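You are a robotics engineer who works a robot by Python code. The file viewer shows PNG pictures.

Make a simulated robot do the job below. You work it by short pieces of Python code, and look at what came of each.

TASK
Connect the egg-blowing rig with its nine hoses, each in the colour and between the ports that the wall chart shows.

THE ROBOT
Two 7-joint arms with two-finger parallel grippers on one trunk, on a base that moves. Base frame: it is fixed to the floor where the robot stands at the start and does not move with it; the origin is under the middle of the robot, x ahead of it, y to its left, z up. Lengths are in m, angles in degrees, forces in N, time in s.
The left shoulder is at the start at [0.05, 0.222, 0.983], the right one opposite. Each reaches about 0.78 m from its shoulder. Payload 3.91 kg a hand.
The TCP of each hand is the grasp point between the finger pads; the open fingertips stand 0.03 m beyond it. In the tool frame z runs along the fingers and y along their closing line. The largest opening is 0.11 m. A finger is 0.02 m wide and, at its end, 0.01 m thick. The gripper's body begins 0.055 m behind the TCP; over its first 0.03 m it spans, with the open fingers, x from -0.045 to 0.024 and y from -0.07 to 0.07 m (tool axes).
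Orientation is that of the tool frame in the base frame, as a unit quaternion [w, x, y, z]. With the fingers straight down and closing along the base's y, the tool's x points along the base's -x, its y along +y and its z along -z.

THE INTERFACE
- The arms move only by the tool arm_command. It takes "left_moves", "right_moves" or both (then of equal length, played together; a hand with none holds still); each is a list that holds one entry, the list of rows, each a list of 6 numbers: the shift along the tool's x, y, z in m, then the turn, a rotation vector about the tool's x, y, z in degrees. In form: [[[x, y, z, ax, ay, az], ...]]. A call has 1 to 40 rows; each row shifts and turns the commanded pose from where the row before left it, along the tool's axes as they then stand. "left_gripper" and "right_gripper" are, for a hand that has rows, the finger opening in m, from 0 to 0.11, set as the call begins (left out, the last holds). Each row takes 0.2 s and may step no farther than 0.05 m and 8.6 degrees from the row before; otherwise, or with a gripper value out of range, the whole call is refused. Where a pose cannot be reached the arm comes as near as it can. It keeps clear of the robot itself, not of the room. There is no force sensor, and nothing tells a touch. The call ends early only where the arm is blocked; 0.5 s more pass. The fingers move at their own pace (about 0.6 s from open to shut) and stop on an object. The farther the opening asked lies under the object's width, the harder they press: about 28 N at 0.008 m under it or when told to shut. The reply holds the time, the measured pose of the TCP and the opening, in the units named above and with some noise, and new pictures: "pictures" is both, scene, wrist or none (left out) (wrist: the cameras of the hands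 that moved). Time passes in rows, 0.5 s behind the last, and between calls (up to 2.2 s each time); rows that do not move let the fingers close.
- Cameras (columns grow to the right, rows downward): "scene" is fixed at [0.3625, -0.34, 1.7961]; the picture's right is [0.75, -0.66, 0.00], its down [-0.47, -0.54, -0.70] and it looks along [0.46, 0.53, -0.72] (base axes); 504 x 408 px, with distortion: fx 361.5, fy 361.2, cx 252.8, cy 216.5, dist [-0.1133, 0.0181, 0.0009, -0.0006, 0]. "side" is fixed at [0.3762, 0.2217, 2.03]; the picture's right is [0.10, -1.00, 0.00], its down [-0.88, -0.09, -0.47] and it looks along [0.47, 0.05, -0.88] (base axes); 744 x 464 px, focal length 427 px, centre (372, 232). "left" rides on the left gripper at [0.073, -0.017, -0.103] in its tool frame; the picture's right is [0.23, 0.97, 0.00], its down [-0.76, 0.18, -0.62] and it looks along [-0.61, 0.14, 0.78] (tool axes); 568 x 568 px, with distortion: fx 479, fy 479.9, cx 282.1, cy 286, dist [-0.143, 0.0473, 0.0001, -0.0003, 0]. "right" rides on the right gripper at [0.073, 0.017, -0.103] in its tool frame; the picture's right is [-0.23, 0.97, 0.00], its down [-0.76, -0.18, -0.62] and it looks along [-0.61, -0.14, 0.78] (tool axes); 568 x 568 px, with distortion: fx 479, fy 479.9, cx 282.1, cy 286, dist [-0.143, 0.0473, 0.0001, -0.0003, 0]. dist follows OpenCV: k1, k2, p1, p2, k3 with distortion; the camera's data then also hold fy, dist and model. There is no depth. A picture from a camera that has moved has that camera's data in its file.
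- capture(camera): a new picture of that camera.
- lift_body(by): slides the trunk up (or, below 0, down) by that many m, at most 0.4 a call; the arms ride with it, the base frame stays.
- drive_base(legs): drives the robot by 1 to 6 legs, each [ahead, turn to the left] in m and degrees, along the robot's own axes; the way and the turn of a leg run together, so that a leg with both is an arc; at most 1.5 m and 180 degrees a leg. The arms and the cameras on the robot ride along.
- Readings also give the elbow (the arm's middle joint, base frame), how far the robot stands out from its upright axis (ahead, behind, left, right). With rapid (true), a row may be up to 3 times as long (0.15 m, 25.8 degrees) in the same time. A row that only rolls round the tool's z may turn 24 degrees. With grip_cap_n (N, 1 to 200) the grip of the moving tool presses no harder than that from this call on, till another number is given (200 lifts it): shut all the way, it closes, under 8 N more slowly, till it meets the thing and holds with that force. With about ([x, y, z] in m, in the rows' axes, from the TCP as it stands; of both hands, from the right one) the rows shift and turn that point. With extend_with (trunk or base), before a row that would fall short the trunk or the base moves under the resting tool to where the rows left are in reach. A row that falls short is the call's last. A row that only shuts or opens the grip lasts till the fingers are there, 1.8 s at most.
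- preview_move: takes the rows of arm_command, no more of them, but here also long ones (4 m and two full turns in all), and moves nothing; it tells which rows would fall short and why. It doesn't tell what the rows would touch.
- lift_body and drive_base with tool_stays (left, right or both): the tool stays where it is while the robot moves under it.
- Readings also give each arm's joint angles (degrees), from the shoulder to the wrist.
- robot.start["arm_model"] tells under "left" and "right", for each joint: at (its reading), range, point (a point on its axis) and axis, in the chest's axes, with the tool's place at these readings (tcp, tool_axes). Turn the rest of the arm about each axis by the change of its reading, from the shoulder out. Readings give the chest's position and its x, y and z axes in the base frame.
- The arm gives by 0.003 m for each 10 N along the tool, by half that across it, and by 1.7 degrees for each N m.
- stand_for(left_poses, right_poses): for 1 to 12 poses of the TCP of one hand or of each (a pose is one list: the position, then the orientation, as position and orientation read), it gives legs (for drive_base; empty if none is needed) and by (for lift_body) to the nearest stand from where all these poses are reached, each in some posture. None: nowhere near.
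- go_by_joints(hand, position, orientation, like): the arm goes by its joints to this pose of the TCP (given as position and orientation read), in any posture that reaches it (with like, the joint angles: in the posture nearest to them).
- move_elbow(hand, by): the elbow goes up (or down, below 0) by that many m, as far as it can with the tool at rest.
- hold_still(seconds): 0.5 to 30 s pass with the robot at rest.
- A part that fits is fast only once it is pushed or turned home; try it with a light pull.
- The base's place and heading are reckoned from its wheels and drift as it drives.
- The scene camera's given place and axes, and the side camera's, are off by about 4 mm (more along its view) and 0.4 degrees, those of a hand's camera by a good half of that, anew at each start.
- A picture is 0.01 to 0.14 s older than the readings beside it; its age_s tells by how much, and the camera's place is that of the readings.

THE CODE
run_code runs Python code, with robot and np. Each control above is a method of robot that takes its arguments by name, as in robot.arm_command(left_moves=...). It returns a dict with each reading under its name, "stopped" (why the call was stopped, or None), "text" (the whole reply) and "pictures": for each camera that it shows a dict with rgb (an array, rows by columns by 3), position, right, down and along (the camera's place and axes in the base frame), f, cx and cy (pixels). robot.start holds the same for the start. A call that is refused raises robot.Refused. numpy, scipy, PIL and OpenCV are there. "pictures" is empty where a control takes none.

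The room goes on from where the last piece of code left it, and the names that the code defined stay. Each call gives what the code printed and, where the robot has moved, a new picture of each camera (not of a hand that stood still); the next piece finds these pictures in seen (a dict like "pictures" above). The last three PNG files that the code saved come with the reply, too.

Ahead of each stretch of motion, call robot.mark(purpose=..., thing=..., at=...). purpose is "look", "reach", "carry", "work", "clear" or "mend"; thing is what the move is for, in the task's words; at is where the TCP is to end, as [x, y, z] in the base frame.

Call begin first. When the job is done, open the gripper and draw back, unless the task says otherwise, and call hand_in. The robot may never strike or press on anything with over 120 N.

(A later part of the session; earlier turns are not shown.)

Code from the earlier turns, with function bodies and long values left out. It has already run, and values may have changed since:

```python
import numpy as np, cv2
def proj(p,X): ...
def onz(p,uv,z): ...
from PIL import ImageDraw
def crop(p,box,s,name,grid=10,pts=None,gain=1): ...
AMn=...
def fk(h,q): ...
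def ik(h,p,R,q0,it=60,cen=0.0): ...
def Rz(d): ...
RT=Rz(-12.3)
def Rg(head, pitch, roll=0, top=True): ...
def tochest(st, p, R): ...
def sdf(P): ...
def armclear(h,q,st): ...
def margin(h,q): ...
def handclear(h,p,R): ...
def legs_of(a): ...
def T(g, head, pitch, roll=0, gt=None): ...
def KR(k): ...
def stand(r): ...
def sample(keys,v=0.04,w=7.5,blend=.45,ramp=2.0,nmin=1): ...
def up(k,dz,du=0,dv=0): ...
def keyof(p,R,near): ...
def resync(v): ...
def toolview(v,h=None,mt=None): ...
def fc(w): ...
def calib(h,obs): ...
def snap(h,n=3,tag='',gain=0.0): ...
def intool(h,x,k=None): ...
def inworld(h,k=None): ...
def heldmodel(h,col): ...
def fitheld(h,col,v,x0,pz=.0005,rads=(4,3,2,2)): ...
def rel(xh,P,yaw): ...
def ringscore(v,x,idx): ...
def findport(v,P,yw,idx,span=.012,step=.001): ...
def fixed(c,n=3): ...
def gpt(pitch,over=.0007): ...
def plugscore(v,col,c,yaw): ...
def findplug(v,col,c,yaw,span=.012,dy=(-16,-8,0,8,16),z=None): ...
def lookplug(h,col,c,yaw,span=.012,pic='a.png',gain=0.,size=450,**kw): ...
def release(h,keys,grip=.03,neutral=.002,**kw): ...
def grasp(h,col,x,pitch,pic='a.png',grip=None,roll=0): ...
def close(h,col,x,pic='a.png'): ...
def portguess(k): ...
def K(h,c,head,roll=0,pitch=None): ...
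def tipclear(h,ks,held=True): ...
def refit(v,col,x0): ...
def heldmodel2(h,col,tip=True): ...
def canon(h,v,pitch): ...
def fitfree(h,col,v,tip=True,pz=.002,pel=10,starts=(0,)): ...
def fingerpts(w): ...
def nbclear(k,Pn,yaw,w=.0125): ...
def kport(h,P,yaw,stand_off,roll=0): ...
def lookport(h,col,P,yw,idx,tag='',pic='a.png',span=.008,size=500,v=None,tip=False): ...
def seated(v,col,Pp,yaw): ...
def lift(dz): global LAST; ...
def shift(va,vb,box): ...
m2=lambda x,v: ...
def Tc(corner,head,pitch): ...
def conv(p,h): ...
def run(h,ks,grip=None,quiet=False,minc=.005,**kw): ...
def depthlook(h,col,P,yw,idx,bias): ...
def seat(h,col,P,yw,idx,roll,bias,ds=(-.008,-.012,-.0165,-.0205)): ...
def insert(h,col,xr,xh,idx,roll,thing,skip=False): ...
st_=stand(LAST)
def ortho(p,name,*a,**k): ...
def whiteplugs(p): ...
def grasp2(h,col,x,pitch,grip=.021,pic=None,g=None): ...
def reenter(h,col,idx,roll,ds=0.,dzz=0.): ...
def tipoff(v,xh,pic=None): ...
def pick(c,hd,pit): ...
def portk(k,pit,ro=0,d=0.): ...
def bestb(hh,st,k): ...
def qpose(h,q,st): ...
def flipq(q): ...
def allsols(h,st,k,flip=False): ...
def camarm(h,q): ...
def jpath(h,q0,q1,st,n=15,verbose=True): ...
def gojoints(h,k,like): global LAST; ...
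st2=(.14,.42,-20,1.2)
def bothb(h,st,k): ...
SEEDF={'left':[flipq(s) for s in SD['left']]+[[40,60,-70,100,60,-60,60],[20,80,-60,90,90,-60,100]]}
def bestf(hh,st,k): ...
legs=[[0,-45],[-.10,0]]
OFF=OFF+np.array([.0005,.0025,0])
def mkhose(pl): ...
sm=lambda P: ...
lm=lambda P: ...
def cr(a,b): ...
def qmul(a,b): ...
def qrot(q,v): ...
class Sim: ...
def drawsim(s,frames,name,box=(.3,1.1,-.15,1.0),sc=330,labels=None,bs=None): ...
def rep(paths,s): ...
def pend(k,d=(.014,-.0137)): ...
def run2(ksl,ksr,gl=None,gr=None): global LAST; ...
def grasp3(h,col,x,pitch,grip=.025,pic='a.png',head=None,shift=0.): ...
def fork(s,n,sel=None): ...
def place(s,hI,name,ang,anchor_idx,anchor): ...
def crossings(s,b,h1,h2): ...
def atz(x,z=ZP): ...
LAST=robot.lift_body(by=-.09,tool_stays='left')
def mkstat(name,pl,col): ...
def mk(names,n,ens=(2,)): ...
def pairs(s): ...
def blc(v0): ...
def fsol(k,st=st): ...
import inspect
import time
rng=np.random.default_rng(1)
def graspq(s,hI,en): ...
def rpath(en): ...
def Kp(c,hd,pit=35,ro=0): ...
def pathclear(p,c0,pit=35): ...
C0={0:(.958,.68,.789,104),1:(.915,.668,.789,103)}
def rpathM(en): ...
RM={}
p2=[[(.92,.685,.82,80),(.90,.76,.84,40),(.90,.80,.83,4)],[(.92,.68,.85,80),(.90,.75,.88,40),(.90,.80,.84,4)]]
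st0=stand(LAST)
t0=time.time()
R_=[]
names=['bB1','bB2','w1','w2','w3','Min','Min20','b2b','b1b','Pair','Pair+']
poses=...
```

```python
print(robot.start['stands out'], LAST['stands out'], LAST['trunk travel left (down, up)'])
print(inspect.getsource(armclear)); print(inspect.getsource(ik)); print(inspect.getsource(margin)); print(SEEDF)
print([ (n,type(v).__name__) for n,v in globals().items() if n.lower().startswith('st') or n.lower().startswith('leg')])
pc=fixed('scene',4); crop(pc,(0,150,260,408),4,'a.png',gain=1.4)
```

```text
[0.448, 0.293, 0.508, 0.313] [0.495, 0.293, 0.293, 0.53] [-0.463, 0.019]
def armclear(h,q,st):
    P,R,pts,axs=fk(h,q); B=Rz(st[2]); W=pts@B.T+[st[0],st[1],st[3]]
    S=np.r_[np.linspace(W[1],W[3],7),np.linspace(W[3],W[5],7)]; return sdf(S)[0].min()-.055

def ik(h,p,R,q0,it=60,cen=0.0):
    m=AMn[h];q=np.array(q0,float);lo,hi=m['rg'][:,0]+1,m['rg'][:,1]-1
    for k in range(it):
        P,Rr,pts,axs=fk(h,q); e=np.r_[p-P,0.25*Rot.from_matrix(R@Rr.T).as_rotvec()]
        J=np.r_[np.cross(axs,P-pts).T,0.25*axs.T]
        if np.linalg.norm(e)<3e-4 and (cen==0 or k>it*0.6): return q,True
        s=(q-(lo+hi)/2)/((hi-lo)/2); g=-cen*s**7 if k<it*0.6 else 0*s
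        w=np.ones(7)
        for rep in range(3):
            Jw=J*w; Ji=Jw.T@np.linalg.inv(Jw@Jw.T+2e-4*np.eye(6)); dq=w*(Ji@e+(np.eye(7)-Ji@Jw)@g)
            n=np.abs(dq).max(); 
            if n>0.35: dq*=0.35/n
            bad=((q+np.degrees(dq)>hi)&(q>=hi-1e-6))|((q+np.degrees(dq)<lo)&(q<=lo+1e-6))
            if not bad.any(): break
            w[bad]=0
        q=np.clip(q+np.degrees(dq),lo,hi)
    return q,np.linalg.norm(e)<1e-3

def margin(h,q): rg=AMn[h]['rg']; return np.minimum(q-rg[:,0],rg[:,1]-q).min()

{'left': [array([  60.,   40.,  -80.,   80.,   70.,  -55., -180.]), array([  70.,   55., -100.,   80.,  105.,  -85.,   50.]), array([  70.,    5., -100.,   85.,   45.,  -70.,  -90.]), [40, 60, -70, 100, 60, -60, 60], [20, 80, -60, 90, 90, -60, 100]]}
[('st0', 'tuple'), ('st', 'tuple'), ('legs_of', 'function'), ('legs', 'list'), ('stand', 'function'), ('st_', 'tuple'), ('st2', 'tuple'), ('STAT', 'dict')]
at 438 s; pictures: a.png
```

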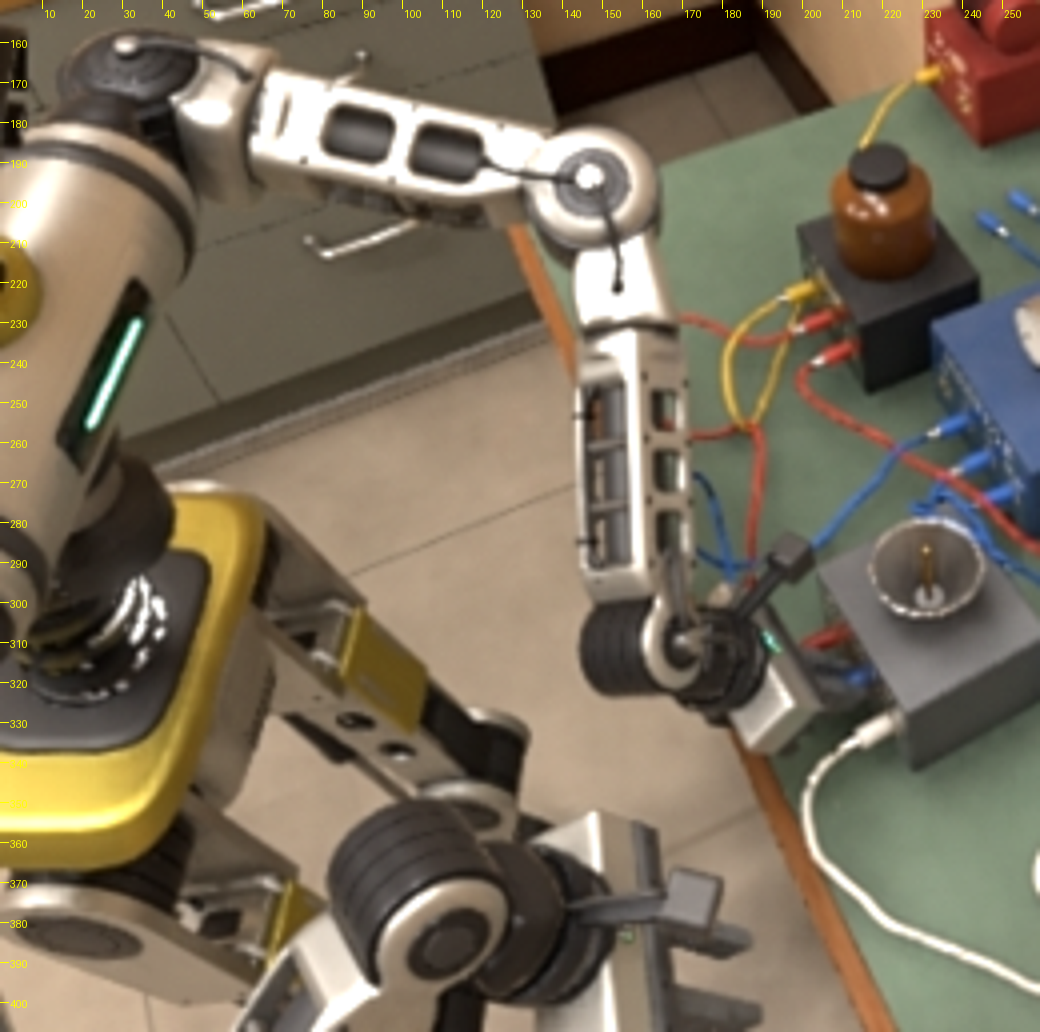

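```python
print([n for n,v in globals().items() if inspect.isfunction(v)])
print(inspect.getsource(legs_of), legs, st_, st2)
st=stand(LAST)
def torob(Pb):
    p=RT.T@Pb; return Rz(st[2]).T@(p-[st[0],st[1],0])
for nm,uv in dict(hipL=(64,277),hipR=(42,358),hipFL=(66,290),hipFR=(50,340),kneeL=(128,338),thighL=(105,322),thighL0=(68,278),thighR=(75,375)).items():
    print(nm,[np.round(torob(onz(pc,uv,z)),3).tolist() for z in (.5,.6,.7,.8,.9,1.0)])
```

```text
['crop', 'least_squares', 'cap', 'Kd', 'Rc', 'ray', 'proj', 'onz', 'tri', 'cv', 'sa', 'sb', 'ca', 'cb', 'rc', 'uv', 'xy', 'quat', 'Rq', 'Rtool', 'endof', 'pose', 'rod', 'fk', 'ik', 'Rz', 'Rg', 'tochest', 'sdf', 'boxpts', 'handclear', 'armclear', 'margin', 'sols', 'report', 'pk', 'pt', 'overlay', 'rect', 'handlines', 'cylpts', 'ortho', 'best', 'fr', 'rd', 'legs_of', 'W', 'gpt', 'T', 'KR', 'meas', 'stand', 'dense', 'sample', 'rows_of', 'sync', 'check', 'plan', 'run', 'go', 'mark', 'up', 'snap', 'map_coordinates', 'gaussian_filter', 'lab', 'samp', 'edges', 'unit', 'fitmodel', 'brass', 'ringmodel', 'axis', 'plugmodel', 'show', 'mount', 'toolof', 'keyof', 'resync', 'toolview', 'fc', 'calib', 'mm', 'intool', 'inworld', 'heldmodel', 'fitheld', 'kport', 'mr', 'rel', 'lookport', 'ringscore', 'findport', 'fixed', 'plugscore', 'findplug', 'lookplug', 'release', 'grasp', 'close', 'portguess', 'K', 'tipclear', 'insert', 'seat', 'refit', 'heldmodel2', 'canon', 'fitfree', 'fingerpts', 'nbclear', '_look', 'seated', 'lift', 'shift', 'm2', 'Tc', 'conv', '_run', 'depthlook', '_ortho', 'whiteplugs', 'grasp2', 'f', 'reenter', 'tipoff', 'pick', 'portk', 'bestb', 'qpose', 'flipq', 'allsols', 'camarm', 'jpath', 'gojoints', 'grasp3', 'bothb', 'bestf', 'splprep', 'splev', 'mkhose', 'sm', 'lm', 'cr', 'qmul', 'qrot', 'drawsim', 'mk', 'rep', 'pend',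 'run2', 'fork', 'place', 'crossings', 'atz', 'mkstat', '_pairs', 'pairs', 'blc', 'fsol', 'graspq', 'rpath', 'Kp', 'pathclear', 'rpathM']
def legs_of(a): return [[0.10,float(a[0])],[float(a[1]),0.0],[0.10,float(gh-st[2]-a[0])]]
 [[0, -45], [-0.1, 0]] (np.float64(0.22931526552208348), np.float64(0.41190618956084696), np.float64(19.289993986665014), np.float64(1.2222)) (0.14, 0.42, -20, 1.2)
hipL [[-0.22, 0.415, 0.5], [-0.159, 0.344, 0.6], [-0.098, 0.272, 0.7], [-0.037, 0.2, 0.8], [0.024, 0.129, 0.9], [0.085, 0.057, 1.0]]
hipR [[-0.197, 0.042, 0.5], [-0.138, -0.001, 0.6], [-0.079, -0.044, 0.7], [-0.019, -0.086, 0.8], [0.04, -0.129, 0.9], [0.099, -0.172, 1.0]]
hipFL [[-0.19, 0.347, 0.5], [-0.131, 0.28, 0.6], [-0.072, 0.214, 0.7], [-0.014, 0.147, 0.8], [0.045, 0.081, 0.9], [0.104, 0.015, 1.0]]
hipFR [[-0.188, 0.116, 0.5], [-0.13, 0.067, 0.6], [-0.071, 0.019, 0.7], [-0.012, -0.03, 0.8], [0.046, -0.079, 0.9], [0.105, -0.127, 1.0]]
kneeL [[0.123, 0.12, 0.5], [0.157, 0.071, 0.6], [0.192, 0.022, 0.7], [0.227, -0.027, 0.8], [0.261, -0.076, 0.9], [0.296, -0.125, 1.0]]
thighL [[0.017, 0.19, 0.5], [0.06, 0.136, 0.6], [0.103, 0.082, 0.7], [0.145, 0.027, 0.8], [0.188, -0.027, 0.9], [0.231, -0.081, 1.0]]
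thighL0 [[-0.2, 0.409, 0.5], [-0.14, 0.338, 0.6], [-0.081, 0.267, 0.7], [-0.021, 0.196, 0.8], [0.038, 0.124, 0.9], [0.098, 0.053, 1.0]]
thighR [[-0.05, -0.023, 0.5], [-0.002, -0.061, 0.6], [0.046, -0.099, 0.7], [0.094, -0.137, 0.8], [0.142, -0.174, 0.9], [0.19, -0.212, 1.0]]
at 438 s; pictures: none, as the robot has not moved
```

```python
def swivel(hh,st,k,seed=None):
    pc_,Rc_=tochest(st,k[:3],KR(k))
    if np.linalg.norm(pc_-0.19*Rc_[:,2]-AMn[hh]['pt'][1])>0.59: return []
    q0=None
    for s_ in ([seed] if seed is not None else [])+SEEDF[hh][:3]:
        q,o=ik(hh,pc_,Rc_,s_,30,0.3)
        if o and q[5]<0 and q[4]>-60: q0=q;break
    if q0 is None: return []
    out=[(q0,margin(hh,q0),armclear(hh,q0,st))]
    for sg in (1,-1):
        q=q0.copy(); nprev=None
        for i in range(7):
            P_,Rr,pts,axs=fk(hh,q); J=np.r_[np.cross(axs,P_-pts).T,0.25*axs.T]; nv=np.linalg.svd(J)[2][-1]
            nv=nv*np.sign(nv@nprev) if nprev is not None else nv*sg*np.sign(nv[2]); nprev=nv
            q,o=ik(hh,pc_,Rc_,q+nv*12,8,0)
            if not o or margin(hh,q)<1.5: break
            out.append((q,margin(hh,q),armclear(hh,q,st)))
    return out
def qual(st,k):
    o=swivel('left',st,k)
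    if not o: return (-9,None,0,0)
    b=max(o,key=lambda a:min(a[1]/10,a[2]/.025)); return (min(b[1]/10,b[2]/.025),)+b
sel=[0,1,2,3,4,6,7,8,9]
print([names[i] for i in sel]); t0=time.time()
for st in [(su,sv,sh,1.23) for su in (.27,.30) for sv in (.40,.46,.52) for sh in (-55,-45,-35,-26)]:
    print(st,' '.join('%3.0f/%3.0f'%(a[2],a[3]*1e3) for a in [qual(st,poses[i]) for i in sel]))
print(time.time()-t0)
```

```text
['bB1', 'bB2', 'w1', 'w2', 'w3', 'Min20', 'b2b', 'b1b', 'Pair']
(0.27, 0.4, -55, 1.23)  24/ 41  22/ 36  21/126  15/121   2/115  14/ 55  16/ 16  10/ 10   0/  0
(0.27, 0.4, -45, 1.23)   0/  0  12/ 31  22/127  18/121   9/127  18/ 54  12/ 11   7/  8   0/  0
(0.27, 0.4, -35, 1.23)   0/  0  20/ 17  21/121  18/121  16/127  22/ 60  16/  3  12/  2   0/  0
(0.27, 0.4, -26, 1.23)   0/  0   0/  0  22/118  19/121  19/127  24/ 64  18/ -6  14/ -7  22/112
(0.27, 0.46, -55, 1.23)  24/ 41  22/ 35  20/126  16/121  10/127  19/ 60  11/ 17   5/ 12   9/112
(0.27, 0.46, -45, 1.23)   0/  0  12/ 30  21/127  17/121  16/127  20/ 57  15/  9  11/ 10  47/112
(0.27, 0.46, -35, 1.23)   0/  0  22/ 12  20/118  19/121  20/127  21/ 58  17/  1  14/  4  49/112
(0.27, 0.46, -26, 1.23)   0/  0   0/  0  20/111  19/121  21/127  24/ 63  19/-10  15/ -7  48/112
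(0.27, 0.52, -55, 1.23)  24/ 37  22/ 34  20/128  18/121  18/127  20/ 61  15/ 15   9/ 14  44/112
(0.27, 0.52, -45, 1.23)   0/  0  12/ 27  20/126  18/121  20/127  21/ 60  17/  8  13/ 11  49/112
(0.27, 0.52, -35, 1.23)   0/  0  15/ -1  19/113  19/121  22/127  23/ 62  19/ -2  15/  4  50/112
(0.27, 0.52, -26, 1.23)   0/  0   0/  0   0/  0  18/121  22/127  25/ 66  21/-16  17/ -9  51/112
(0.3, 0.4, -55, 1.23)  31/ 57  21/ 43  19/125  14/121   0/  0  11/ 41  16/ 19  11/ 14   0/  0
(0.3, 0.4, -45, 1.23)  22/ 46  21/ 36  20/127  17/121   5/126  15/ 47  13/ 16   8/ 12   8/112
(0.3, 0.4, -35, 1.23)  17/ 25  18/ 29  22/127  18/121  12/127  19/ 58  15/  9  12/  9  52/112
(0.3, 0.4, -26, 1.23)   0/  0  21/ 16  22/124  21/121  19/127  20/ 60  17/  1  14/  3  41/112
(0.3, 0.46, -55, 1.23)  32/ 57  22/ 43  18/130  15/121   7/126  16/ 64  12/ 20  15/ 16  14/112
(0.3, 0.46, -45, 1.23)  22/ 46  20/ 36  21/130  18/121  14/127  17/ 62  15/ 16  11/ 14  46/112
(0.3, 0.46, -35, 1.23)   9/ 16  20/ 28  20/126  21/121  20/127  18/ 62  16/  8  14/ 11  53/112
(0.3, 0.46, -26, 1.23)   0/  0  23/ 10  20/120  20/121  21/127  20/ 53  18/ -0  15/  5  50/112
(0.3, 0.52, -55, 1.23)  31/ 56  21/ 44  19/131  18/121  16/127  17/ 60  16/ 20  10/ 18  43/112
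(0.3, 0.52, -45, 1.23)  22/ 43  20/ 36  19/131  18/121  21/127  19/ 58  17/ 16  13/ 16  47/112
(0.3, 0.52, -35, 1.23)   0/  0  22/ 24  19/123  20/121  21/127  20/ 57  17/  7  15/ 12  49/112
(0.3, 0.52, -26, 1.23)   0/  0   6/ -9  19/111  19/121  22/127  22/ 58  19/ -4  16/  5  53/112
7.874876022338867
at 438 s; pictures: none, as the robot has not moved
```

```python
for st in [(.30,.47,-48,1.23),(.29,.44,-52,1.23)]:
  print(st)
  for c,hd in (((.92,.667,.789),82),((.968,.695,.789),58),((.958,.68,.789),104),((.915,.668,.789),103)):
    for ro in (-15,0,15):
        print(c,hd,'roll',ro,' '.join('p%d %3.0f/%3.0f/%3.0f'%(pit,a[2],a[3]*1e3,1e3*handclear('left',Kp(c,hd,pit,ro)[:3]-OFF,KR(Kp(c,hd,pit,ro)))[0]) for pit in (22,28,36,44) for a in [qual(st,Kp(c,hd,pit,ro))]))
for pit in (22,28,36,44):
    for nm,ro in (('P_air',0),('M_in',20),('M_in',28)):
        k=portk(nm,pit,ro,-.003); print(pit,nm,ro,handclear('left',k[:3]-OFF,KR(k)))
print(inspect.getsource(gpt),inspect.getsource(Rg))
```

```text
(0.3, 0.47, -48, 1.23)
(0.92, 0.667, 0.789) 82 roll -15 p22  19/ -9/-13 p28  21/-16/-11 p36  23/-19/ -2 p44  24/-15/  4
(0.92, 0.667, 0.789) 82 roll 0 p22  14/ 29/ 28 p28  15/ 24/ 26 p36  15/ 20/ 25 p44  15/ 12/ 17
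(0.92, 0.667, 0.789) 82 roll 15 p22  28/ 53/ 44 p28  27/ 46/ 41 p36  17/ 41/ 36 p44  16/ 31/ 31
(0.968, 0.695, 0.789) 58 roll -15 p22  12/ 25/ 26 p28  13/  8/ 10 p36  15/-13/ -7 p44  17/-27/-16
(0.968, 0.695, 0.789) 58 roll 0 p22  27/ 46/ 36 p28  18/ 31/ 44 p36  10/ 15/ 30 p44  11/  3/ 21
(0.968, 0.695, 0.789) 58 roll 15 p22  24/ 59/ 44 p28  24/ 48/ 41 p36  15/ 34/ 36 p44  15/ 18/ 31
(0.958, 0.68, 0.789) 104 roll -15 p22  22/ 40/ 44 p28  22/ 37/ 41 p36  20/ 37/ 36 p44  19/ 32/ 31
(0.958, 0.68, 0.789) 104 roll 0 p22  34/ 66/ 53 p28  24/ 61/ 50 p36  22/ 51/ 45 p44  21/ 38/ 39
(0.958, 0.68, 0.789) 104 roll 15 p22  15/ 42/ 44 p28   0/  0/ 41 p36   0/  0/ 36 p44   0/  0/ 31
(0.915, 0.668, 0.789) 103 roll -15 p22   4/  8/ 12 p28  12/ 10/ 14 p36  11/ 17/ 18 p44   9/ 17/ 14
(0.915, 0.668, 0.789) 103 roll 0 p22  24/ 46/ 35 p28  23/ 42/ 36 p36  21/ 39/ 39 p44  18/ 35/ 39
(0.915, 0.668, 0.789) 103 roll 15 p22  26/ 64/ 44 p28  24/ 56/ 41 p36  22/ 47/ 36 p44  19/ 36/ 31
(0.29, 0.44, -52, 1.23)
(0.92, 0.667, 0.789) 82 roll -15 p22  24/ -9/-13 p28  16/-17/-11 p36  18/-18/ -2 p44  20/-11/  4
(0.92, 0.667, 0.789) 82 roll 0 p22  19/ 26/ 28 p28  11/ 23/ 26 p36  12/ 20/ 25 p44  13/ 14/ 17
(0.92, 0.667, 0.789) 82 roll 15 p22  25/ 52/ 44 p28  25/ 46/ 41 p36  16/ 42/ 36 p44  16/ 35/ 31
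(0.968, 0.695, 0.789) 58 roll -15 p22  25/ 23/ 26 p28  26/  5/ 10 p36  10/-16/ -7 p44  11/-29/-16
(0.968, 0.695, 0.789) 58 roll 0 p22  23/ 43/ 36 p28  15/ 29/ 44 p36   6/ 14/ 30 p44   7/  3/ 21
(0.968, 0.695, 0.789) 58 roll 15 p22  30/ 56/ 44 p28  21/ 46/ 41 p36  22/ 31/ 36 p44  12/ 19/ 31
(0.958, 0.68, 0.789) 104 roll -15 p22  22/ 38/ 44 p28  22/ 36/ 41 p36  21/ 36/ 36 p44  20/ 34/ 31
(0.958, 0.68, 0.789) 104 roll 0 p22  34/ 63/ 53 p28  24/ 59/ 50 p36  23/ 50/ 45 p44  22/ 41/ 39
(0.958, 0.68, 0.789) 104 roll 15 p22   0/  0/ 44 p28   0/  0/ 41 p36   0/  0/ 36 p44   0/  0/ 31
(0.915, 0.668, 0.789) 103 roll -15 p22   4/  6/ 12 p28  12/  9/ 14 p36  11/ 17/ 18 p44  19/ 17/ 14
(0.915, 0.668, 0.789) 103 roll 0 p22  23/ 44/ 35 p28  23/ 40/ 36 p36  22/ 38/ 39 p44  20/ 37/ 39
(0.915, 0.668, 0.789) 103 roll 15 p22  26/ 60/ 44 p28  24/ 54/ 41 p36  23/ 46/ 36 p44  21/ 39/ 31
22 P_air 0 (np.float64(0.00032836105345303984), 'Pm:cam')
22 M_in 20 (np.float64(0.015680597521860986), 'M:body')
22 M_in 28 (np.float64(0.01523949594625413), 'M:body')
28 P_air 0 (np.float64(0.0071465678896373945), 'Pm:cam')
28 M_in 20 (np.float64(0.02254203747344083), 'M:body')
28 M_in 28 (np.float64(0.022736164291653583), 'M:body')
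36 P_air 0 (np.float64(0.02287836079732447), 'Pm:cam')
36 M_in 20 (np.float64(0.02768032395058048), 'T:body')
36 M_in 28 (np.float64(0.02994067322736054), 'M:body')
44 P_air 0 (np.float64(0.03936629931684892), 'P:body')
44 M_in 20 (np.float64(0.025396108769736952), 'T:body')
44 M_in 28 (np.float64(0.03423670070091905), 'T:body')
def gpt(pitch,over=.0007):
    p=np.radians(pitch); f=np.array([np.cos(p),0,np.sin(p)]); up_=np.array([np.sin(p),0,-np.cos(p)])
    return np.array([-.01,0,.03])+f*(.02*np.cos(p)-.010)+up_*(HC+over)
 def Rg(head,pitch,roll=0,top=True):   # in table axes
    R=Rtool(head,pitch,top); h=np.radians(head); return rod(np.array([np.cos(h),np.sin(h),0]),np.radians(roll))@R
at 438 s; pictures: none, as the robot has not moved
```

```python
pc=fixed('scene',8); st=stand(LAST)
im=crop(pc,(0,250,170,408),6.5,None,gain=1.5); d=ImageDraw.Draw(im)
def rob2px(P): 
    Pt=np.atleast_2d(P)@Rz(st[2]).T+[st[0],st[1],0]; return (proj(pc,Pt@RT.T)-[0,250]+.5)*6.5
for z,col in ((.78,(255,0,255)),(.90,(0,255,255))):
    for x in (-.05,0,.05,.1):
        q=rob2px([[x,y,z] for y in (-.2,-.15,-.1,0,.1,.15,.2)])
        for a,y in zip(q,(-.2,-.15,-.1,0,.1,.15,.2)): d.ellipse([a[0]-2,a[1]-2,a[0]+2,a[1]+2],fill=col); d.text((a[0]+3,a[1]),'%d,%d'%(x*100,y*100),fill=col)
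im.save('a.png')
im0=crop(robot.start['pictures']['scene'],(0,150,300,408),3.5,'b.png',gain=1.4)
print(stand(robot.start))
```

```text
(np.float64(0.0004033106327076412), np.float64(0.0004973334229115937), np.float64(12.3), np.float64(0.9821))
at 438 s; pictures: a.png, b.png
```

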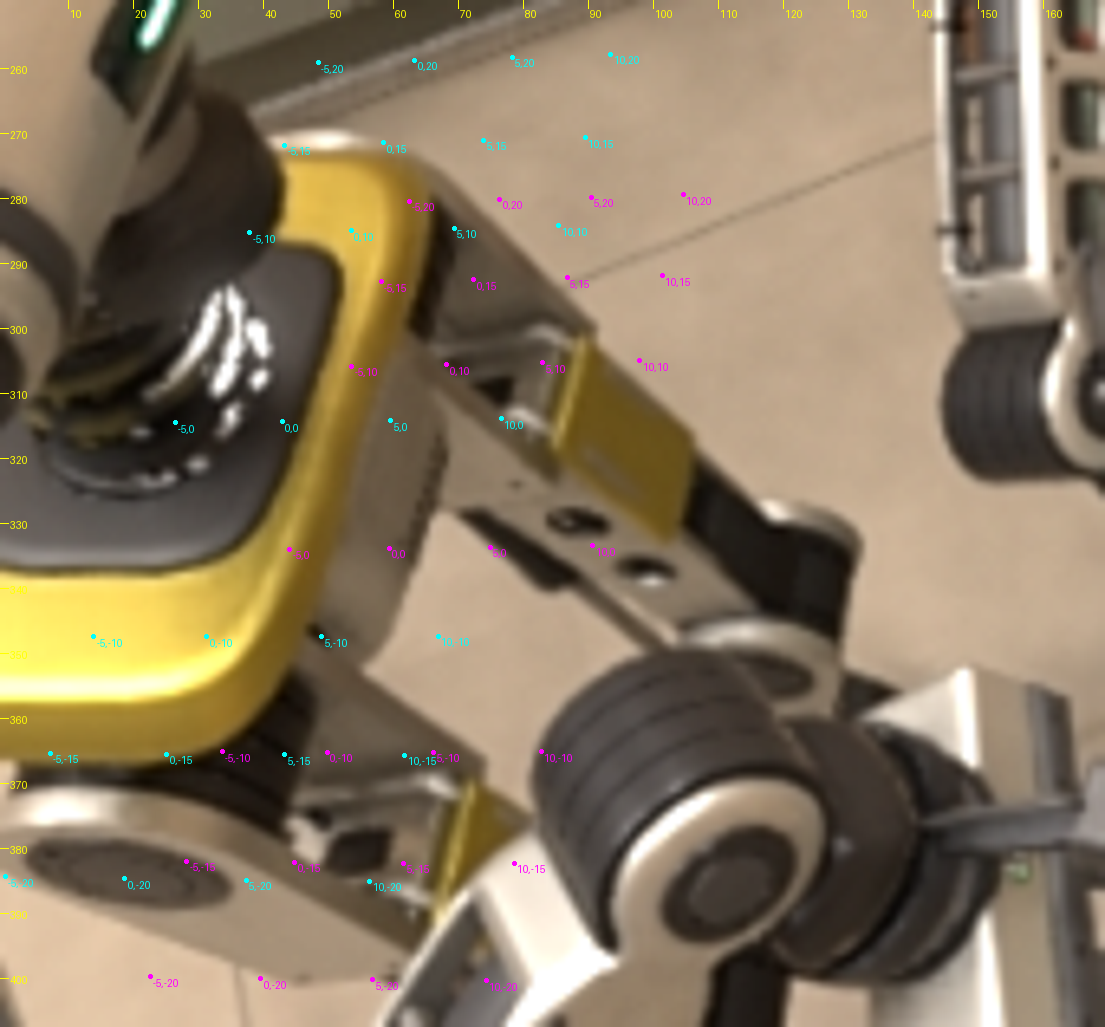

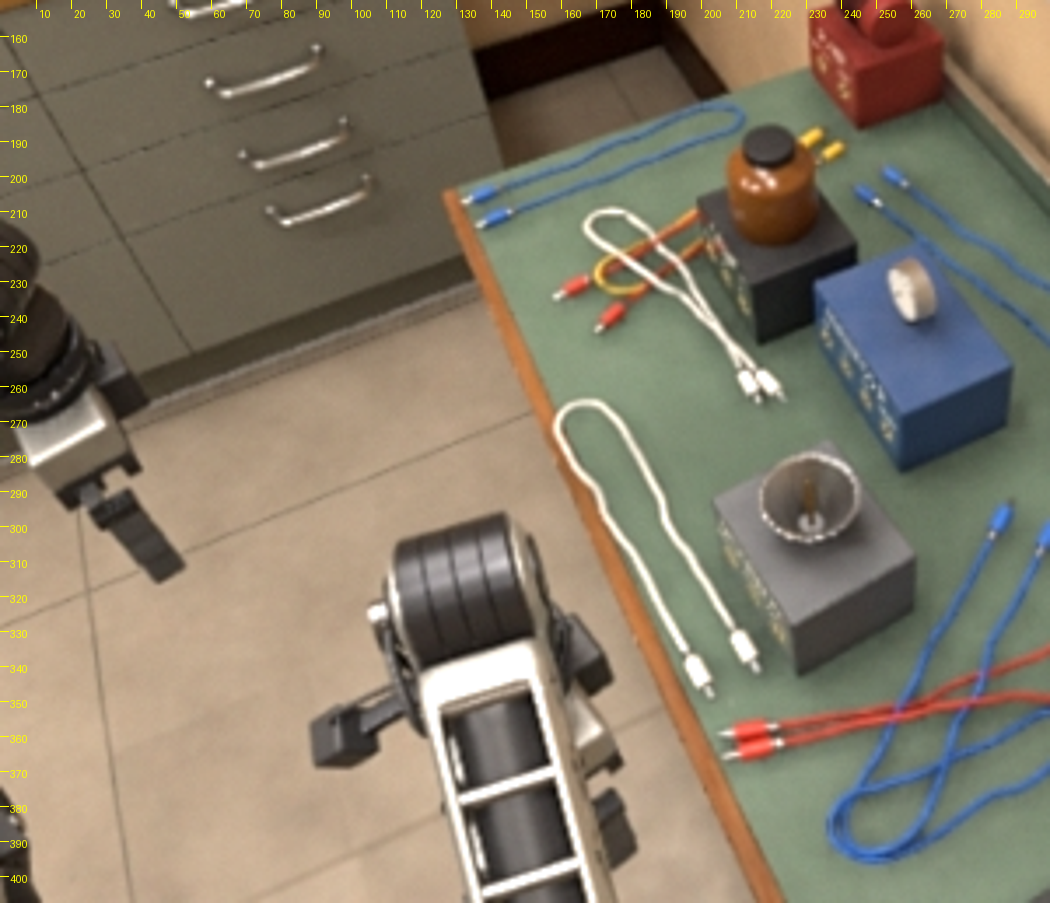

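```python
PIT=36
def track(st,ks,q,cen=.1):
    Q=[];M=[]
    for k in ks:
        pc_,Rc_=tochest(st,k[:3],KR(k)); q,o=ik('left',pc_,Rc_,q,12,cen); Q.append(q); M.append((margin('left',q) if o else -9,armclear('left',q,(st[0]-OFF[0],st[1]-OFF[1],st[2],st[3])),-q[5]))
    return np.array(Q),np.array(M)
pM=[(.956,.668,.845,103),(.92,.56,.92,103),(.83,.505,.925,95),(.69,.478,.925,62),(.693,.473,.865,8)]
def segs(ro=20):
    g1=Kp((.958,.68,.789),104,PIT); g2=Kp((.92,.667,.789),82,PIT)
    A=sample([up(g1,.22,-.03,-.03),up(g1,.06),g1],v=.05,w=10)
    B=sample([g1]+[Kp(p[:3],p[3],PIT,r) for p,r in zip(pM,(0,0,0,ro*.4,ro*.9))]+[portk('M_in',PIT,ro,.014),portk('M_in',PIT,ro,-.005)],v=.05,w=10)
    k=portk('M_in',PIT,ro,0)
    C=sample([k,up(k,.05,-.04),np.r_[.72,.46,.99,20,30,5],np.r_[.87,.52,1.0,65,30,0],up(g2,.12,.01,-.02),g2],v=.05,w=10)
    D=sample([g2,Kp((.92,.69,.82),80,PIT),Kp((.90,.77,.84),40,PIT),portk('P_air',PIT,0,.02),portk('P_air',PIT,0,-.005)],v=.05,w=10)
    return A,B,C,D
SG=segs(); t0=time.time()
for st in [(su,sv,sh,sz) for su in (.29,) for sv in (.42,.46,.50) for sh in (-55,-48,-40) for sz in (1.19,1.23)]:
    o=swivel('left',st,SG[0][0])
    if not o: print(st,'none'); continue
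    q=max(o,key=lambda a:a[1])[0]; row=[]
    for ks in SG:
        Q,M=track(st,ks,q); q=Q[-1]; row.append('%3.0f/%3.0f/%3.0f'%tuple(M.min(0)*[1,1e3,1]))
    print(st,' | '.join(row),np.round(q))
print(time.time()-t0,AMn['left']['rg'])
```

```text
(0.29, 0.42, -55, 1.19)  23/ 10/ 81 |  -9/ 22/ 90 |  -9/  8/ 69 |  15/-14/ -5 [  75.  121. -132.   78.  -31.    5.  -35.]
(0.29, 0.42, -55, 1.23)  26/ 17/ 84 |   2/ 27/ 86 |  -9/ 13/ 65 |  12/-14/ 19 [  35.   99. -128.   71.  -83.  -26.   49.]
(0.29, 0.42, -48, 1.19)   1/ 32/ 78 |   1/ 40/ 81 |  -9/ -1/ 75 |  25/-14/ -1 [  60.  110. -121.   80.   -2.    1.  -57.]
(0.29, 0.42, -48, 1.23)   8/ 35/ 74 |   7/ 45/ 76 |  -9/  5/ 71 |   6/-14/ -2 [  84.  108. -141.   74.  -52.    2.  -13.]
(0.29, 0.42, -40, 1.19)   8/ 21/ 82 |   6/ 29/ 84 |   1/ -7/ 79 |  35/-14/  1 [ 26. 101. -86.  80.  35.  -1. -90.]
(0.29, 0.42, -40, 1.23)  12/ 20/ 77 |  11/ 32/ 80 |   4/ -3/ 75 |  30/-14/  2 [  51.   95. -112.   74.   -8.   -2.  -50.]
(0.29, 0.46, -55, 1.19)  -9/ 78/ 64 |  -9/ 83/ 65 |  -9/ -7/ 68 |  32/-14/ 19 [  23.  109. -109.   85.  -72.  -19.   33.]
(0.29, 0.46, -55, 1.23)  12/ 19/ 87 |   2/ 29/ 88 |  -9/ 12/ 69 |  14/-14/ 16 [  50.  104. -130.   79.  -69.  -16.   25.]
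(0.29, 0.46, -48, 1.19)   2/ 33/ 81 |   6/ 41/ 84 |  -9/  0/ 78 |  33/-14/  5 [  50.  109. -111.   87.    5.   -5.  -61.]
(0.29, 0.46, -48, 1.23)   8/ 35/ 77 |  10/ 44/ 79 |   4/  5/ 74 |  24/-14/  8 [  55.  102. -122.   81.  -35.   -8.  -18.]
(0.29, 0.46, -40, 1.19)   8/ 22/ 84 |   8/ 30/ 86 |   7/ -6/ 81 |  32/-14/ 10 [ 36. 101. -90.  87.  41. -10. -99.]
(0.29, 0.46, -40, 1.23)  12/ 19/ 80 |  11/ 31/ 82 |   9/ -2/ 77 |  37/-14/  8 [ 37.  95. -95.  81.  17.  -8. -74.]
(0.29, 0.5, -55, 1.19)  -9/ 93/ 54 |  -9/ 96/ 57 |  -9/ 26/ 51 |   2/-14/ 19 [ 13. 109. -96.  92. -52. -19.  15.]
(0.29, 0.5, -55, 1.23)   5/ 45/ 76 |  10/ 52/ 78 |   5/ 12/ 73 |  24/-14/ 15 [  44.  104. -120.   86.  -43.  -15.   -2.]
(0.29, 0.5, -48, 1.19)   4/ 34/ 84 |   7/ 42/ 86 |   7/  2/ 81 |  32/-14/ 12 [  44.  107. -103.   92.   13.  -12.  -67.]
(0.29, 0.5, -48, 1.23)   9/ 34/ 80 |  11/ 44/ 82 |   9/  6/ 77 |  37/-14/ 13 [  41.  100. -106.   87.  -12.  -13.  -39.]
(0.29, 0.5, -40, 1.19)   8/ 21/ 86 |   8/ 30/ 88 |  11/ -4/ 83 |  29/-14/ 19 [ 46. 100. -94.  92.  39. -19. -99.]
(0.29, 0.5, -40, 1.23)   8/ 11/ 81 |  11/ 28/ 84 |  11/ -2/ 79 |  34/-14/ 16 [ 41.  94. -95.  86.  24. -16. -82.]
6.404179573059082 [[ -66.  170.]
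 [ -23.  147.]
 [-147.  147.]
 [   2.  144.]
 [-164.  164.]
 [-115.  115.]
 [-172.  172.]]
at 438 s; pictures: none, as the robot has not moved
```

```python
def rpathM2(en):
    while True:
        p=[(C0[en][0]-.002,C0[en][1]-.012,rng.uniform(.83,.86),103),(rng.uniform(.89,.94),rng.uniform(.50,.58),rng.uniform(.89,.93),rng.uniform(75,120)),
           (rng.uniform(.80,.85),rng.uniform(.47,.515),rng.uniform(.905,.945),rng.uniform(40,120)),(rng.uniform(.715,.745),rng.uniform(.46,.495),rng.uniform(.895,.92),rng.uniform(10,70)),(rng.uniform(.71,.72),rng.uniform(.466,.476),.86,rng.uniform(0,15)),(.722,.472,.836,-2)]
        keys=[Kp(C0[en][:3],C0[en][3],36)]+[Kp(a[:3],a[3],36,r) for a,r in zip(p,(0,0,5,15,20,20))]; ks=sample(keys,v=.02,w=4)
        hc=min(handclear('left',k[:3]-OFF,KR(k)) for k in ks[2:]); fc=9
        if hc[0]<.022: continue
        for k in ks[2:]:
            Pq=np.r_[fingerpts(.013),gpt(36)+np.outer(np.linspace(-.025,.027,6),[np.cos(np.radians(36)),0,np.sin(np.radians(36))])]; D,N=sdf(Pq@KR(k).T+k[:3]-OFF); fc=min(fc,D[:-1].min())
        if fc>.011: return p
RM2={}
for en in (1,0):
    t0=time.time(); pp=[rpathM2(en) for i in range(24)]
    s=mk(['BB','TB'],24,ens=(0,1,2)); s.carry(0,en,rep([p+pend('M_in') for p in pp],s),2.8,.4)
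    q=graspq(s,0,1-en); vv=[]
    for b in range(s.B):
        X=s.x[:,b,0].T; X=X[::-1] if en else X; i=np.argmax(X[3:,0]>.8235)+3; vv.append(X[i,1])
    vv=np.array(vv).reshape(-1,3); hd=q[:,6].reshape(-1,3); RM2[en]=(pp,s,q,vv); o=np.argsort(-(hd.min(1)-100*(vv.min(1)<.43)))[:4]
    print(en,time.time()-t0,np.round(vv.min(1),2),np.round(hd.min(1)))
    for i in o: print(i,np.round(vv[i],3),np.round(pp[i][:5],3).tolist(),np.round(q[3*i:3*i+3,[3,4,6]],3).tolist())
    drawsim(s,[0],'ab'[en]+'.png',box=(.6,1.12,.25,.95),sc=480,bs=[j for i in o for j in (3*i,3*i+1,3*i+2)])
```

```text
1 14.366130113601685 [0.44 0.44 0.44 0.25 0.44 0.44 0.43 0.36 0.44 0.44 0.44 0.42 0.34 0.26 0.44 0.37 0.44 0.44 0.31 0.44 0.31 0.42 0.39 0.47] [66. 60. 58. 66. 51. 60. 44. 63. 56. 59. 62. 48. 57.  5. 61. 62. 63. 63. 51. 64. 73. 54. 46. 40.]
0 [0.438 0.438 0.438] [[0.913, 0.656, 0.849, 103.0], [0.919, 0.555, 0.907, 85.514], [0.801, 0.497, 0.914, 40.386], [0.726, 0.47, 0.912, 27.868], [0.714, 0.473, 0.86, 10.112]] [[0.956, 0.696, 68.561], [0.966, 0.696, 78.155], [0.951, 0.697, 66.056]]
19 [0.438 0.438 0.438] [[0.913, 0.656, 0.836, 103.0], [0.918, 0.517, 0.915, 86.268], [0.816, 0.494, 0.915, 98.371], [0.722, 0.489, 0.913, 17.754], [0.715, 0.467, 0.86, 2.582]] [[0.962, 0.697, 76.782], [0.95, 0.699, 67.267], [0.964, 0.7, 63.873]]
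16 [0.438 0.436 0.438] [[0.913, 0.656, 0.859, 103.0], [0.921, 0.524, 0.924, 117.635], [0.827, 0.49, 0.92, 70.007], [0.741, 0.485, 0.918, 11.985], [0.711, 0.471, 0.86, 8.805]] [[0.954, 0.692, 65.772], [0.949, 0.703, 69.135], [0.965, 0.697, 62.699]]
17 [0.438 0.438 0.438] [[0.913, 0.656, 0.843, 103.0], [0.916, 0.572, 0.913, 86.793], [0.825, 0.483, 0.93, 86.99], [0.736, 0.494, 0.907, 12.255], [0.715, 0.471, 0.86, 11.861]] [[0.97, 0.692, 66.431], [0.958, 0.691, 78.029], [0.965, 0.694, 62.507]]
0 15.49215841293335 [0.44 0.44 0.44 0.44 0.44 0.44 0.44 0.44 0.29 0.35 0.44 0.44 0.44 0.44 0.44 0.32 0.44 0.44 0.44 0.44 0.44 0.44 0.27 0.44] [71. 84. 81. 79. 82. 75. 76. 85. 79. 77. 74. 77. 77. 81. 80. 78. 77. 80. 76. 77. 79. 82. 77. 81.]
7 [0.438 0.438 0.438] [[0.956, 0.668, 0.841, 103.0], [0.901, 0.552, 0.916, 77.12], [0.83, 0.512, 0.915, 90.18], [0.742, 0.473, 0.915, 63.784], [0.71, 0.469, 0.86, 3.655]] [[0.919, 0.659, 87.562], [0.923, 0.663, 90.302], [0.923, 0.66, 85.218]]
1 [0.438 0.438 0.441] [[0.956, 0.668, 0.835, 103.0], [0.919, 0.573, 0.912, 119.69], [0.846, 0.492, 0.944, 101.387], [0.723, 0.463, 0.896, 41.287], [0.718, 0.467, 0.86, 3.029]] [[0.925, 0.661, 84.311], [0.925, 0.664, 83.728], [0.917, 0.671, 84.425]]
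21 [0.438 0.438 0.438] [[0.956, 0.668, 0.848, 103.0], [0.935, 0.542, 0.914, 105.464], [0.826, 0.51, 0.915, 58.054], [0.718, 0.476, 0.903, 39.989], [0.712, 0.471, 0.86, 7.442]] [[0.928, 0.653, 82.593], [0.927, 0.659, 82.116], [0.926, 0.654, 85.826]]
4 [0.442 0.438 0.438] [[0.956, 0.668, 0.831, 103.0], [0.902, 0.512, 0.897, 119.391], [0.829, 0.505, 0.92, 54.471], [0.725, 0.484, 0.905, 10.611], [0.716, 0.471, 0.86, 10.221]] [[0.924, 0.653, 83.905], [0.929, 0.658, 81.999], [0.928, 0.653, 85.278]]
at 438 s; pictures: b.png, a.png
```

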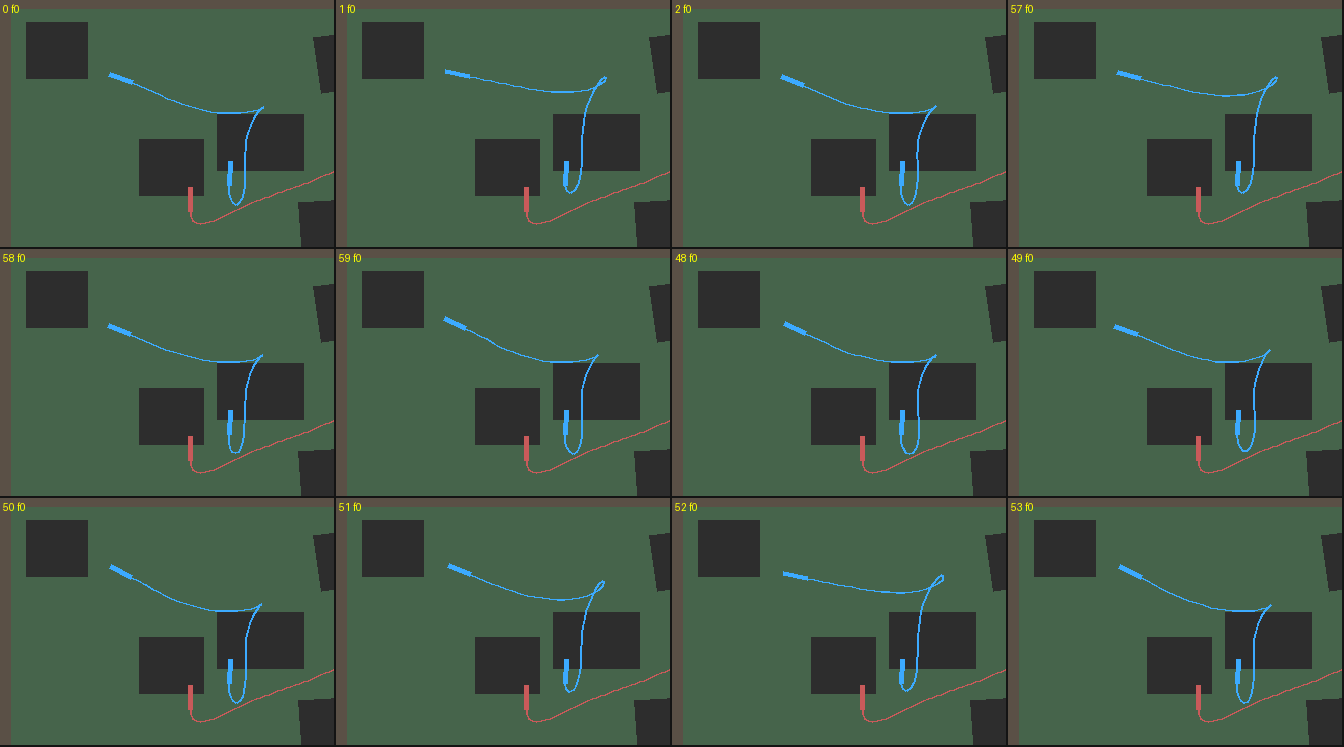

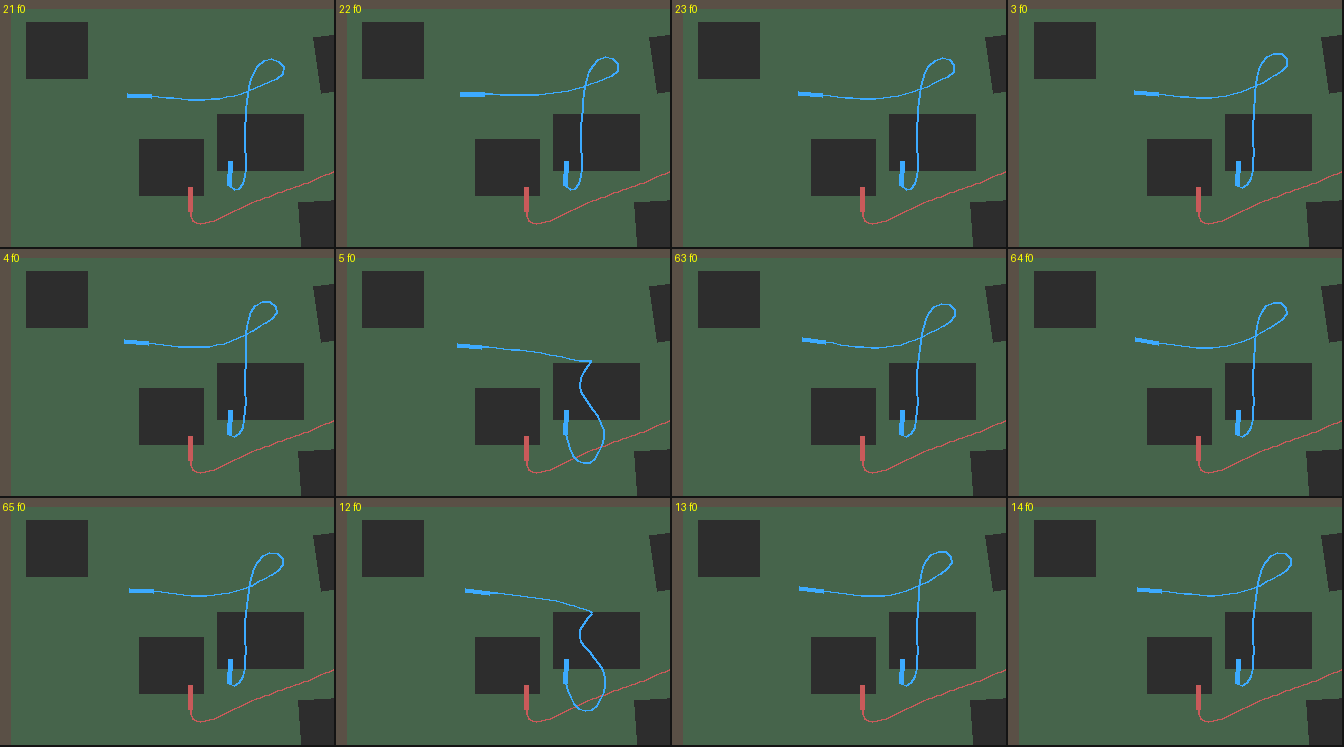

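```python
def segs(en,ro=20,rp=0):
    c1=C0[en]; c2_=((.923,.662,.789,97) if en==0 else (.96,.697,.789,80))
    g1=Kp(c1[:3],c1[3],PIT); g2=Kp(c2_[:3],c2_[3],PIT)
    pM=[(c1[0]-.002,.66,.845,103),(.915,.555,.915,95),(.83,.50,.92,85),(.73,.475,.91,45),(.712,.471,.86,6)]
    A=sample([up(g1,.20,-.01,-.03),up(g1,.06),g1],v=.05,w=10)
    B=sample([g1]+[Kp(p[:3],p[3],PIT,r) for p,r in zip(pM,(0,0,ro*.25,ro*.75,ro))]+[portk('M_in',PIT,ro,.014),portk('M_in',PIT,ro,-.005)],v=.05,w=10)
    k=portk('M_in',PIT,ro,0)
    C=sample([k,up(k,.05,-.04),np.r_[.73,.46,.99,25,32,8],np.r_[.88,.53,1.0,75,32,0],up(g2,.12,.0,-.02),g2],v=.05,w=10)
    D=sample([g2,Kp((c2_[0]-.005,c2_[1]+.015,.84),c2_[3],PIT),Kp((.915,.785,.885),55,PIT,rp*.3),Kp((.895,.803,.85),10,PIT,rp*.9),portk('P_air',PIT,rp,.02)],v=.05,w=10)
    E=sample([portk('P_air',PIT,rp,.02),portk('P_air',PIT,rp,-.005)],v=.01)
    return A,B,C,D,E
for en in (0,1):
  for rp in (-15,15):
    SG=segs(en,20,rp); print('en',en,'rp',rp,[min(handclear('left',k[:3]-OFF,KR(k)) for k in ks) for ks in SG])
    for st in [(su,sv,sh,sz) for su in (.29,) for sv in (.42,.48) for sh in (-48,-38) for sz in (1.23,)]:
        o=swivel('left',st,SG[0][-1])
        if not o: print(st,'none'); continue
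        q=max(o,key=lambda a:min(a[1]/15,a[2]/.035))[0]; row=[]
        Q,M=track(st,SG[0][::-1],q); row.append('%3.0f/%3.0f/%3.0f'%tuple(M.min(0)*[1,1e3,1]))
        for ks in SG[1:]:
            Q,M=track(st,ks,q); q=Q[-1]; row.append('%3.0f/%3.0f/%3.0f'%tuple(M.min(0)*[1,1e3,1]))
        print(st,' | '.join(row),np.round(q))
```

```text
en 0 rp -15 [(np.float64(0.04536544915791196), 'table:body'), (np.float64(0.023735883583746793), 'Gcyl:body'), (np.float64(0.038982545399010006), 'T:body'), (np.float64(0.02506614883673982), 'Tcyl:wrist'), (np.float64(0.01597925742714075), 'Pm:cam')]
(0.29, 0.42, -48, 1.23)  10/ 39/ 71 |  10/ 50/ 73 |   1/ 23/ 75 |   5/ 27/-21 |   4/ 96/-27 [ 116.  124. -142.   62.  -52.   27.  -32.]
(0.29, 0.42, -38, 1.23)  12/ 18/ 75 |  13/ 35/ 76 |   8/ 14/ 79 |   1/ 20/-15 |   5/ 96/-19 [  50.   91. -114.   64.   36.   19.  -84.]
(0.29, 0.48, -48, 1.23)   9/ 39/ 75 |  12/ 50/ 77 |   7/ 24/ 79 |   5/ 27/ -8 |   3/ 96/-10 [  99.  114. -144.   75.  -32.   10.  -34.]
(0.29, 0.48, -38, 1.23) none
en 0 rp 15 [(np.float64(0.04536544915791196), 'table:body'), (np.float64(0.023735883583746793), 'Gcyl:body'), (np.float64(0.038982545399010006), 'T:body'), (np.float64(0.03422470328356133), 'Tcyl:wrist'), (np.float64(0.021045416112336762), 'Pm:cam')]
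(0.29, 0.42, -48, 1.23)  10/ 39/ 71 |  10/ 50/ 73 |   1/ 23/ 75 |  35/ 28/ 21 |  37/ 70/ 17 [  27.   99. -101.   81.   -5.  -17.  -49.]
(0.29, 0.42, -38, 1.23)  12/ 18/ 75 |  13/ 35/ 76 |   8/ 14/ 79 |  30/ 20/ 25 |  49/ 70/ 23 [ 37.  92. -92.  80.  26. -23. -95.]
(0.29, 0.48, -48, 1.23)   9/ 39/ 75 |  12/ 50/ 77 |   7/ 24/ 79 |  31/ 30/ 30 |  45/ 70/ 27 [ 30.  98. -95.  89.  13. -27. -69.]
(0.29, 0.48, -38, 1.23) none
en 1 rp -15 [(np.float64(0.0389047992205424), 'T:body'), (np.float64(0.023114718286012154), 'Gcyl:body'), (np.float64(0.03887557392879271), 'T:body'), (np.float64(0.03137107760637287), 'Tcyl:wrist'), (np.float64(0.01597925742714075), 'Pm:cam')]
(0.29, 0.42, -48, 1.23)   8/ 30/ 72 |  10/ 37/ 74 |   1/ 21/ 65 |   5/ 28/-21 |   4/ 96/-27 [ 116.  124. -141.   62.  -52.   27.  -32.]
(0.29, 0.42, -38, 1.23)   9/ 23/ 74 |  13/ 31/ 76 |   8/ 12/ 70 |   1/ 19/-15 |   5/ 96/-19 [  50.   91. -115.   64.   36.   19.  -84.]
(0.29, 0.48, -48, 1.23)   6/ 30/ 76 |  12/ 38/ 78 |   7/ 24/ 70 |   5/ 30/ -8 |   3/ 96/-11 [ 100.  114. -144.   75.  -33.   11.  -33.]
(0.29, 0.48, -38, 1.23)   9/ 22/ 78 |  14/ 31/ 79 |  10/ 15/ 74 |   5/ 22/ -3 |   3/ 96/ -6 [  83.   94. -138.   76.   20.    6.  -73.]
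en 1 rp 15 [(np.float64(0.0389047992205424), 'T:body'), (np.float64(0.023114718286012154), 'Gcyl:body'), (np.float64(0.03887557392879271), 'T:body'), (np.float64(0.035285719406550474), 'Tcyl:wrist'), (np.float64(0.021045416112336762), 'Pm:cam')]
(0.29, 0.42, -48, 1.23)   8/ 30/ 72 |  10/ 37/ 74 |   1/ 21/ 65 |  35/ 28/ 21 |  38/ 70/ 17 [  27.   99. -100.   81.   -5.  -17.  -49.]
(0.29, 0.42, -38, 1.23)   9/ 23/ 74 |  13/ 31/ 76 |   8/ 12/ 70 |  40/ 19/ 25 |  50/ 70/ 23 [ 36.  92. -91.  80.  26. -23. -95.]
(0.29, 0.48, -48, 1.23)   6/ 30/ 76 |  12/ 38/ 78 |   7/ 24/ 70 |  38/ 30/ 30 |  45/ 70/ 27 [ 29.  98. -95.  89.  13. -27. -69.]
(0.29, 0.48, -38, 1.23)   9/ 22/ 78 |  14/ 31/ 79 |  10/ 15/ 74 |  35/ 22/ 35 |  51/ 70/ 34 [ 42.  89. -91.  87.  27. -34. -96.]
at 438 s; pictures: none, as the robot has not moved
```

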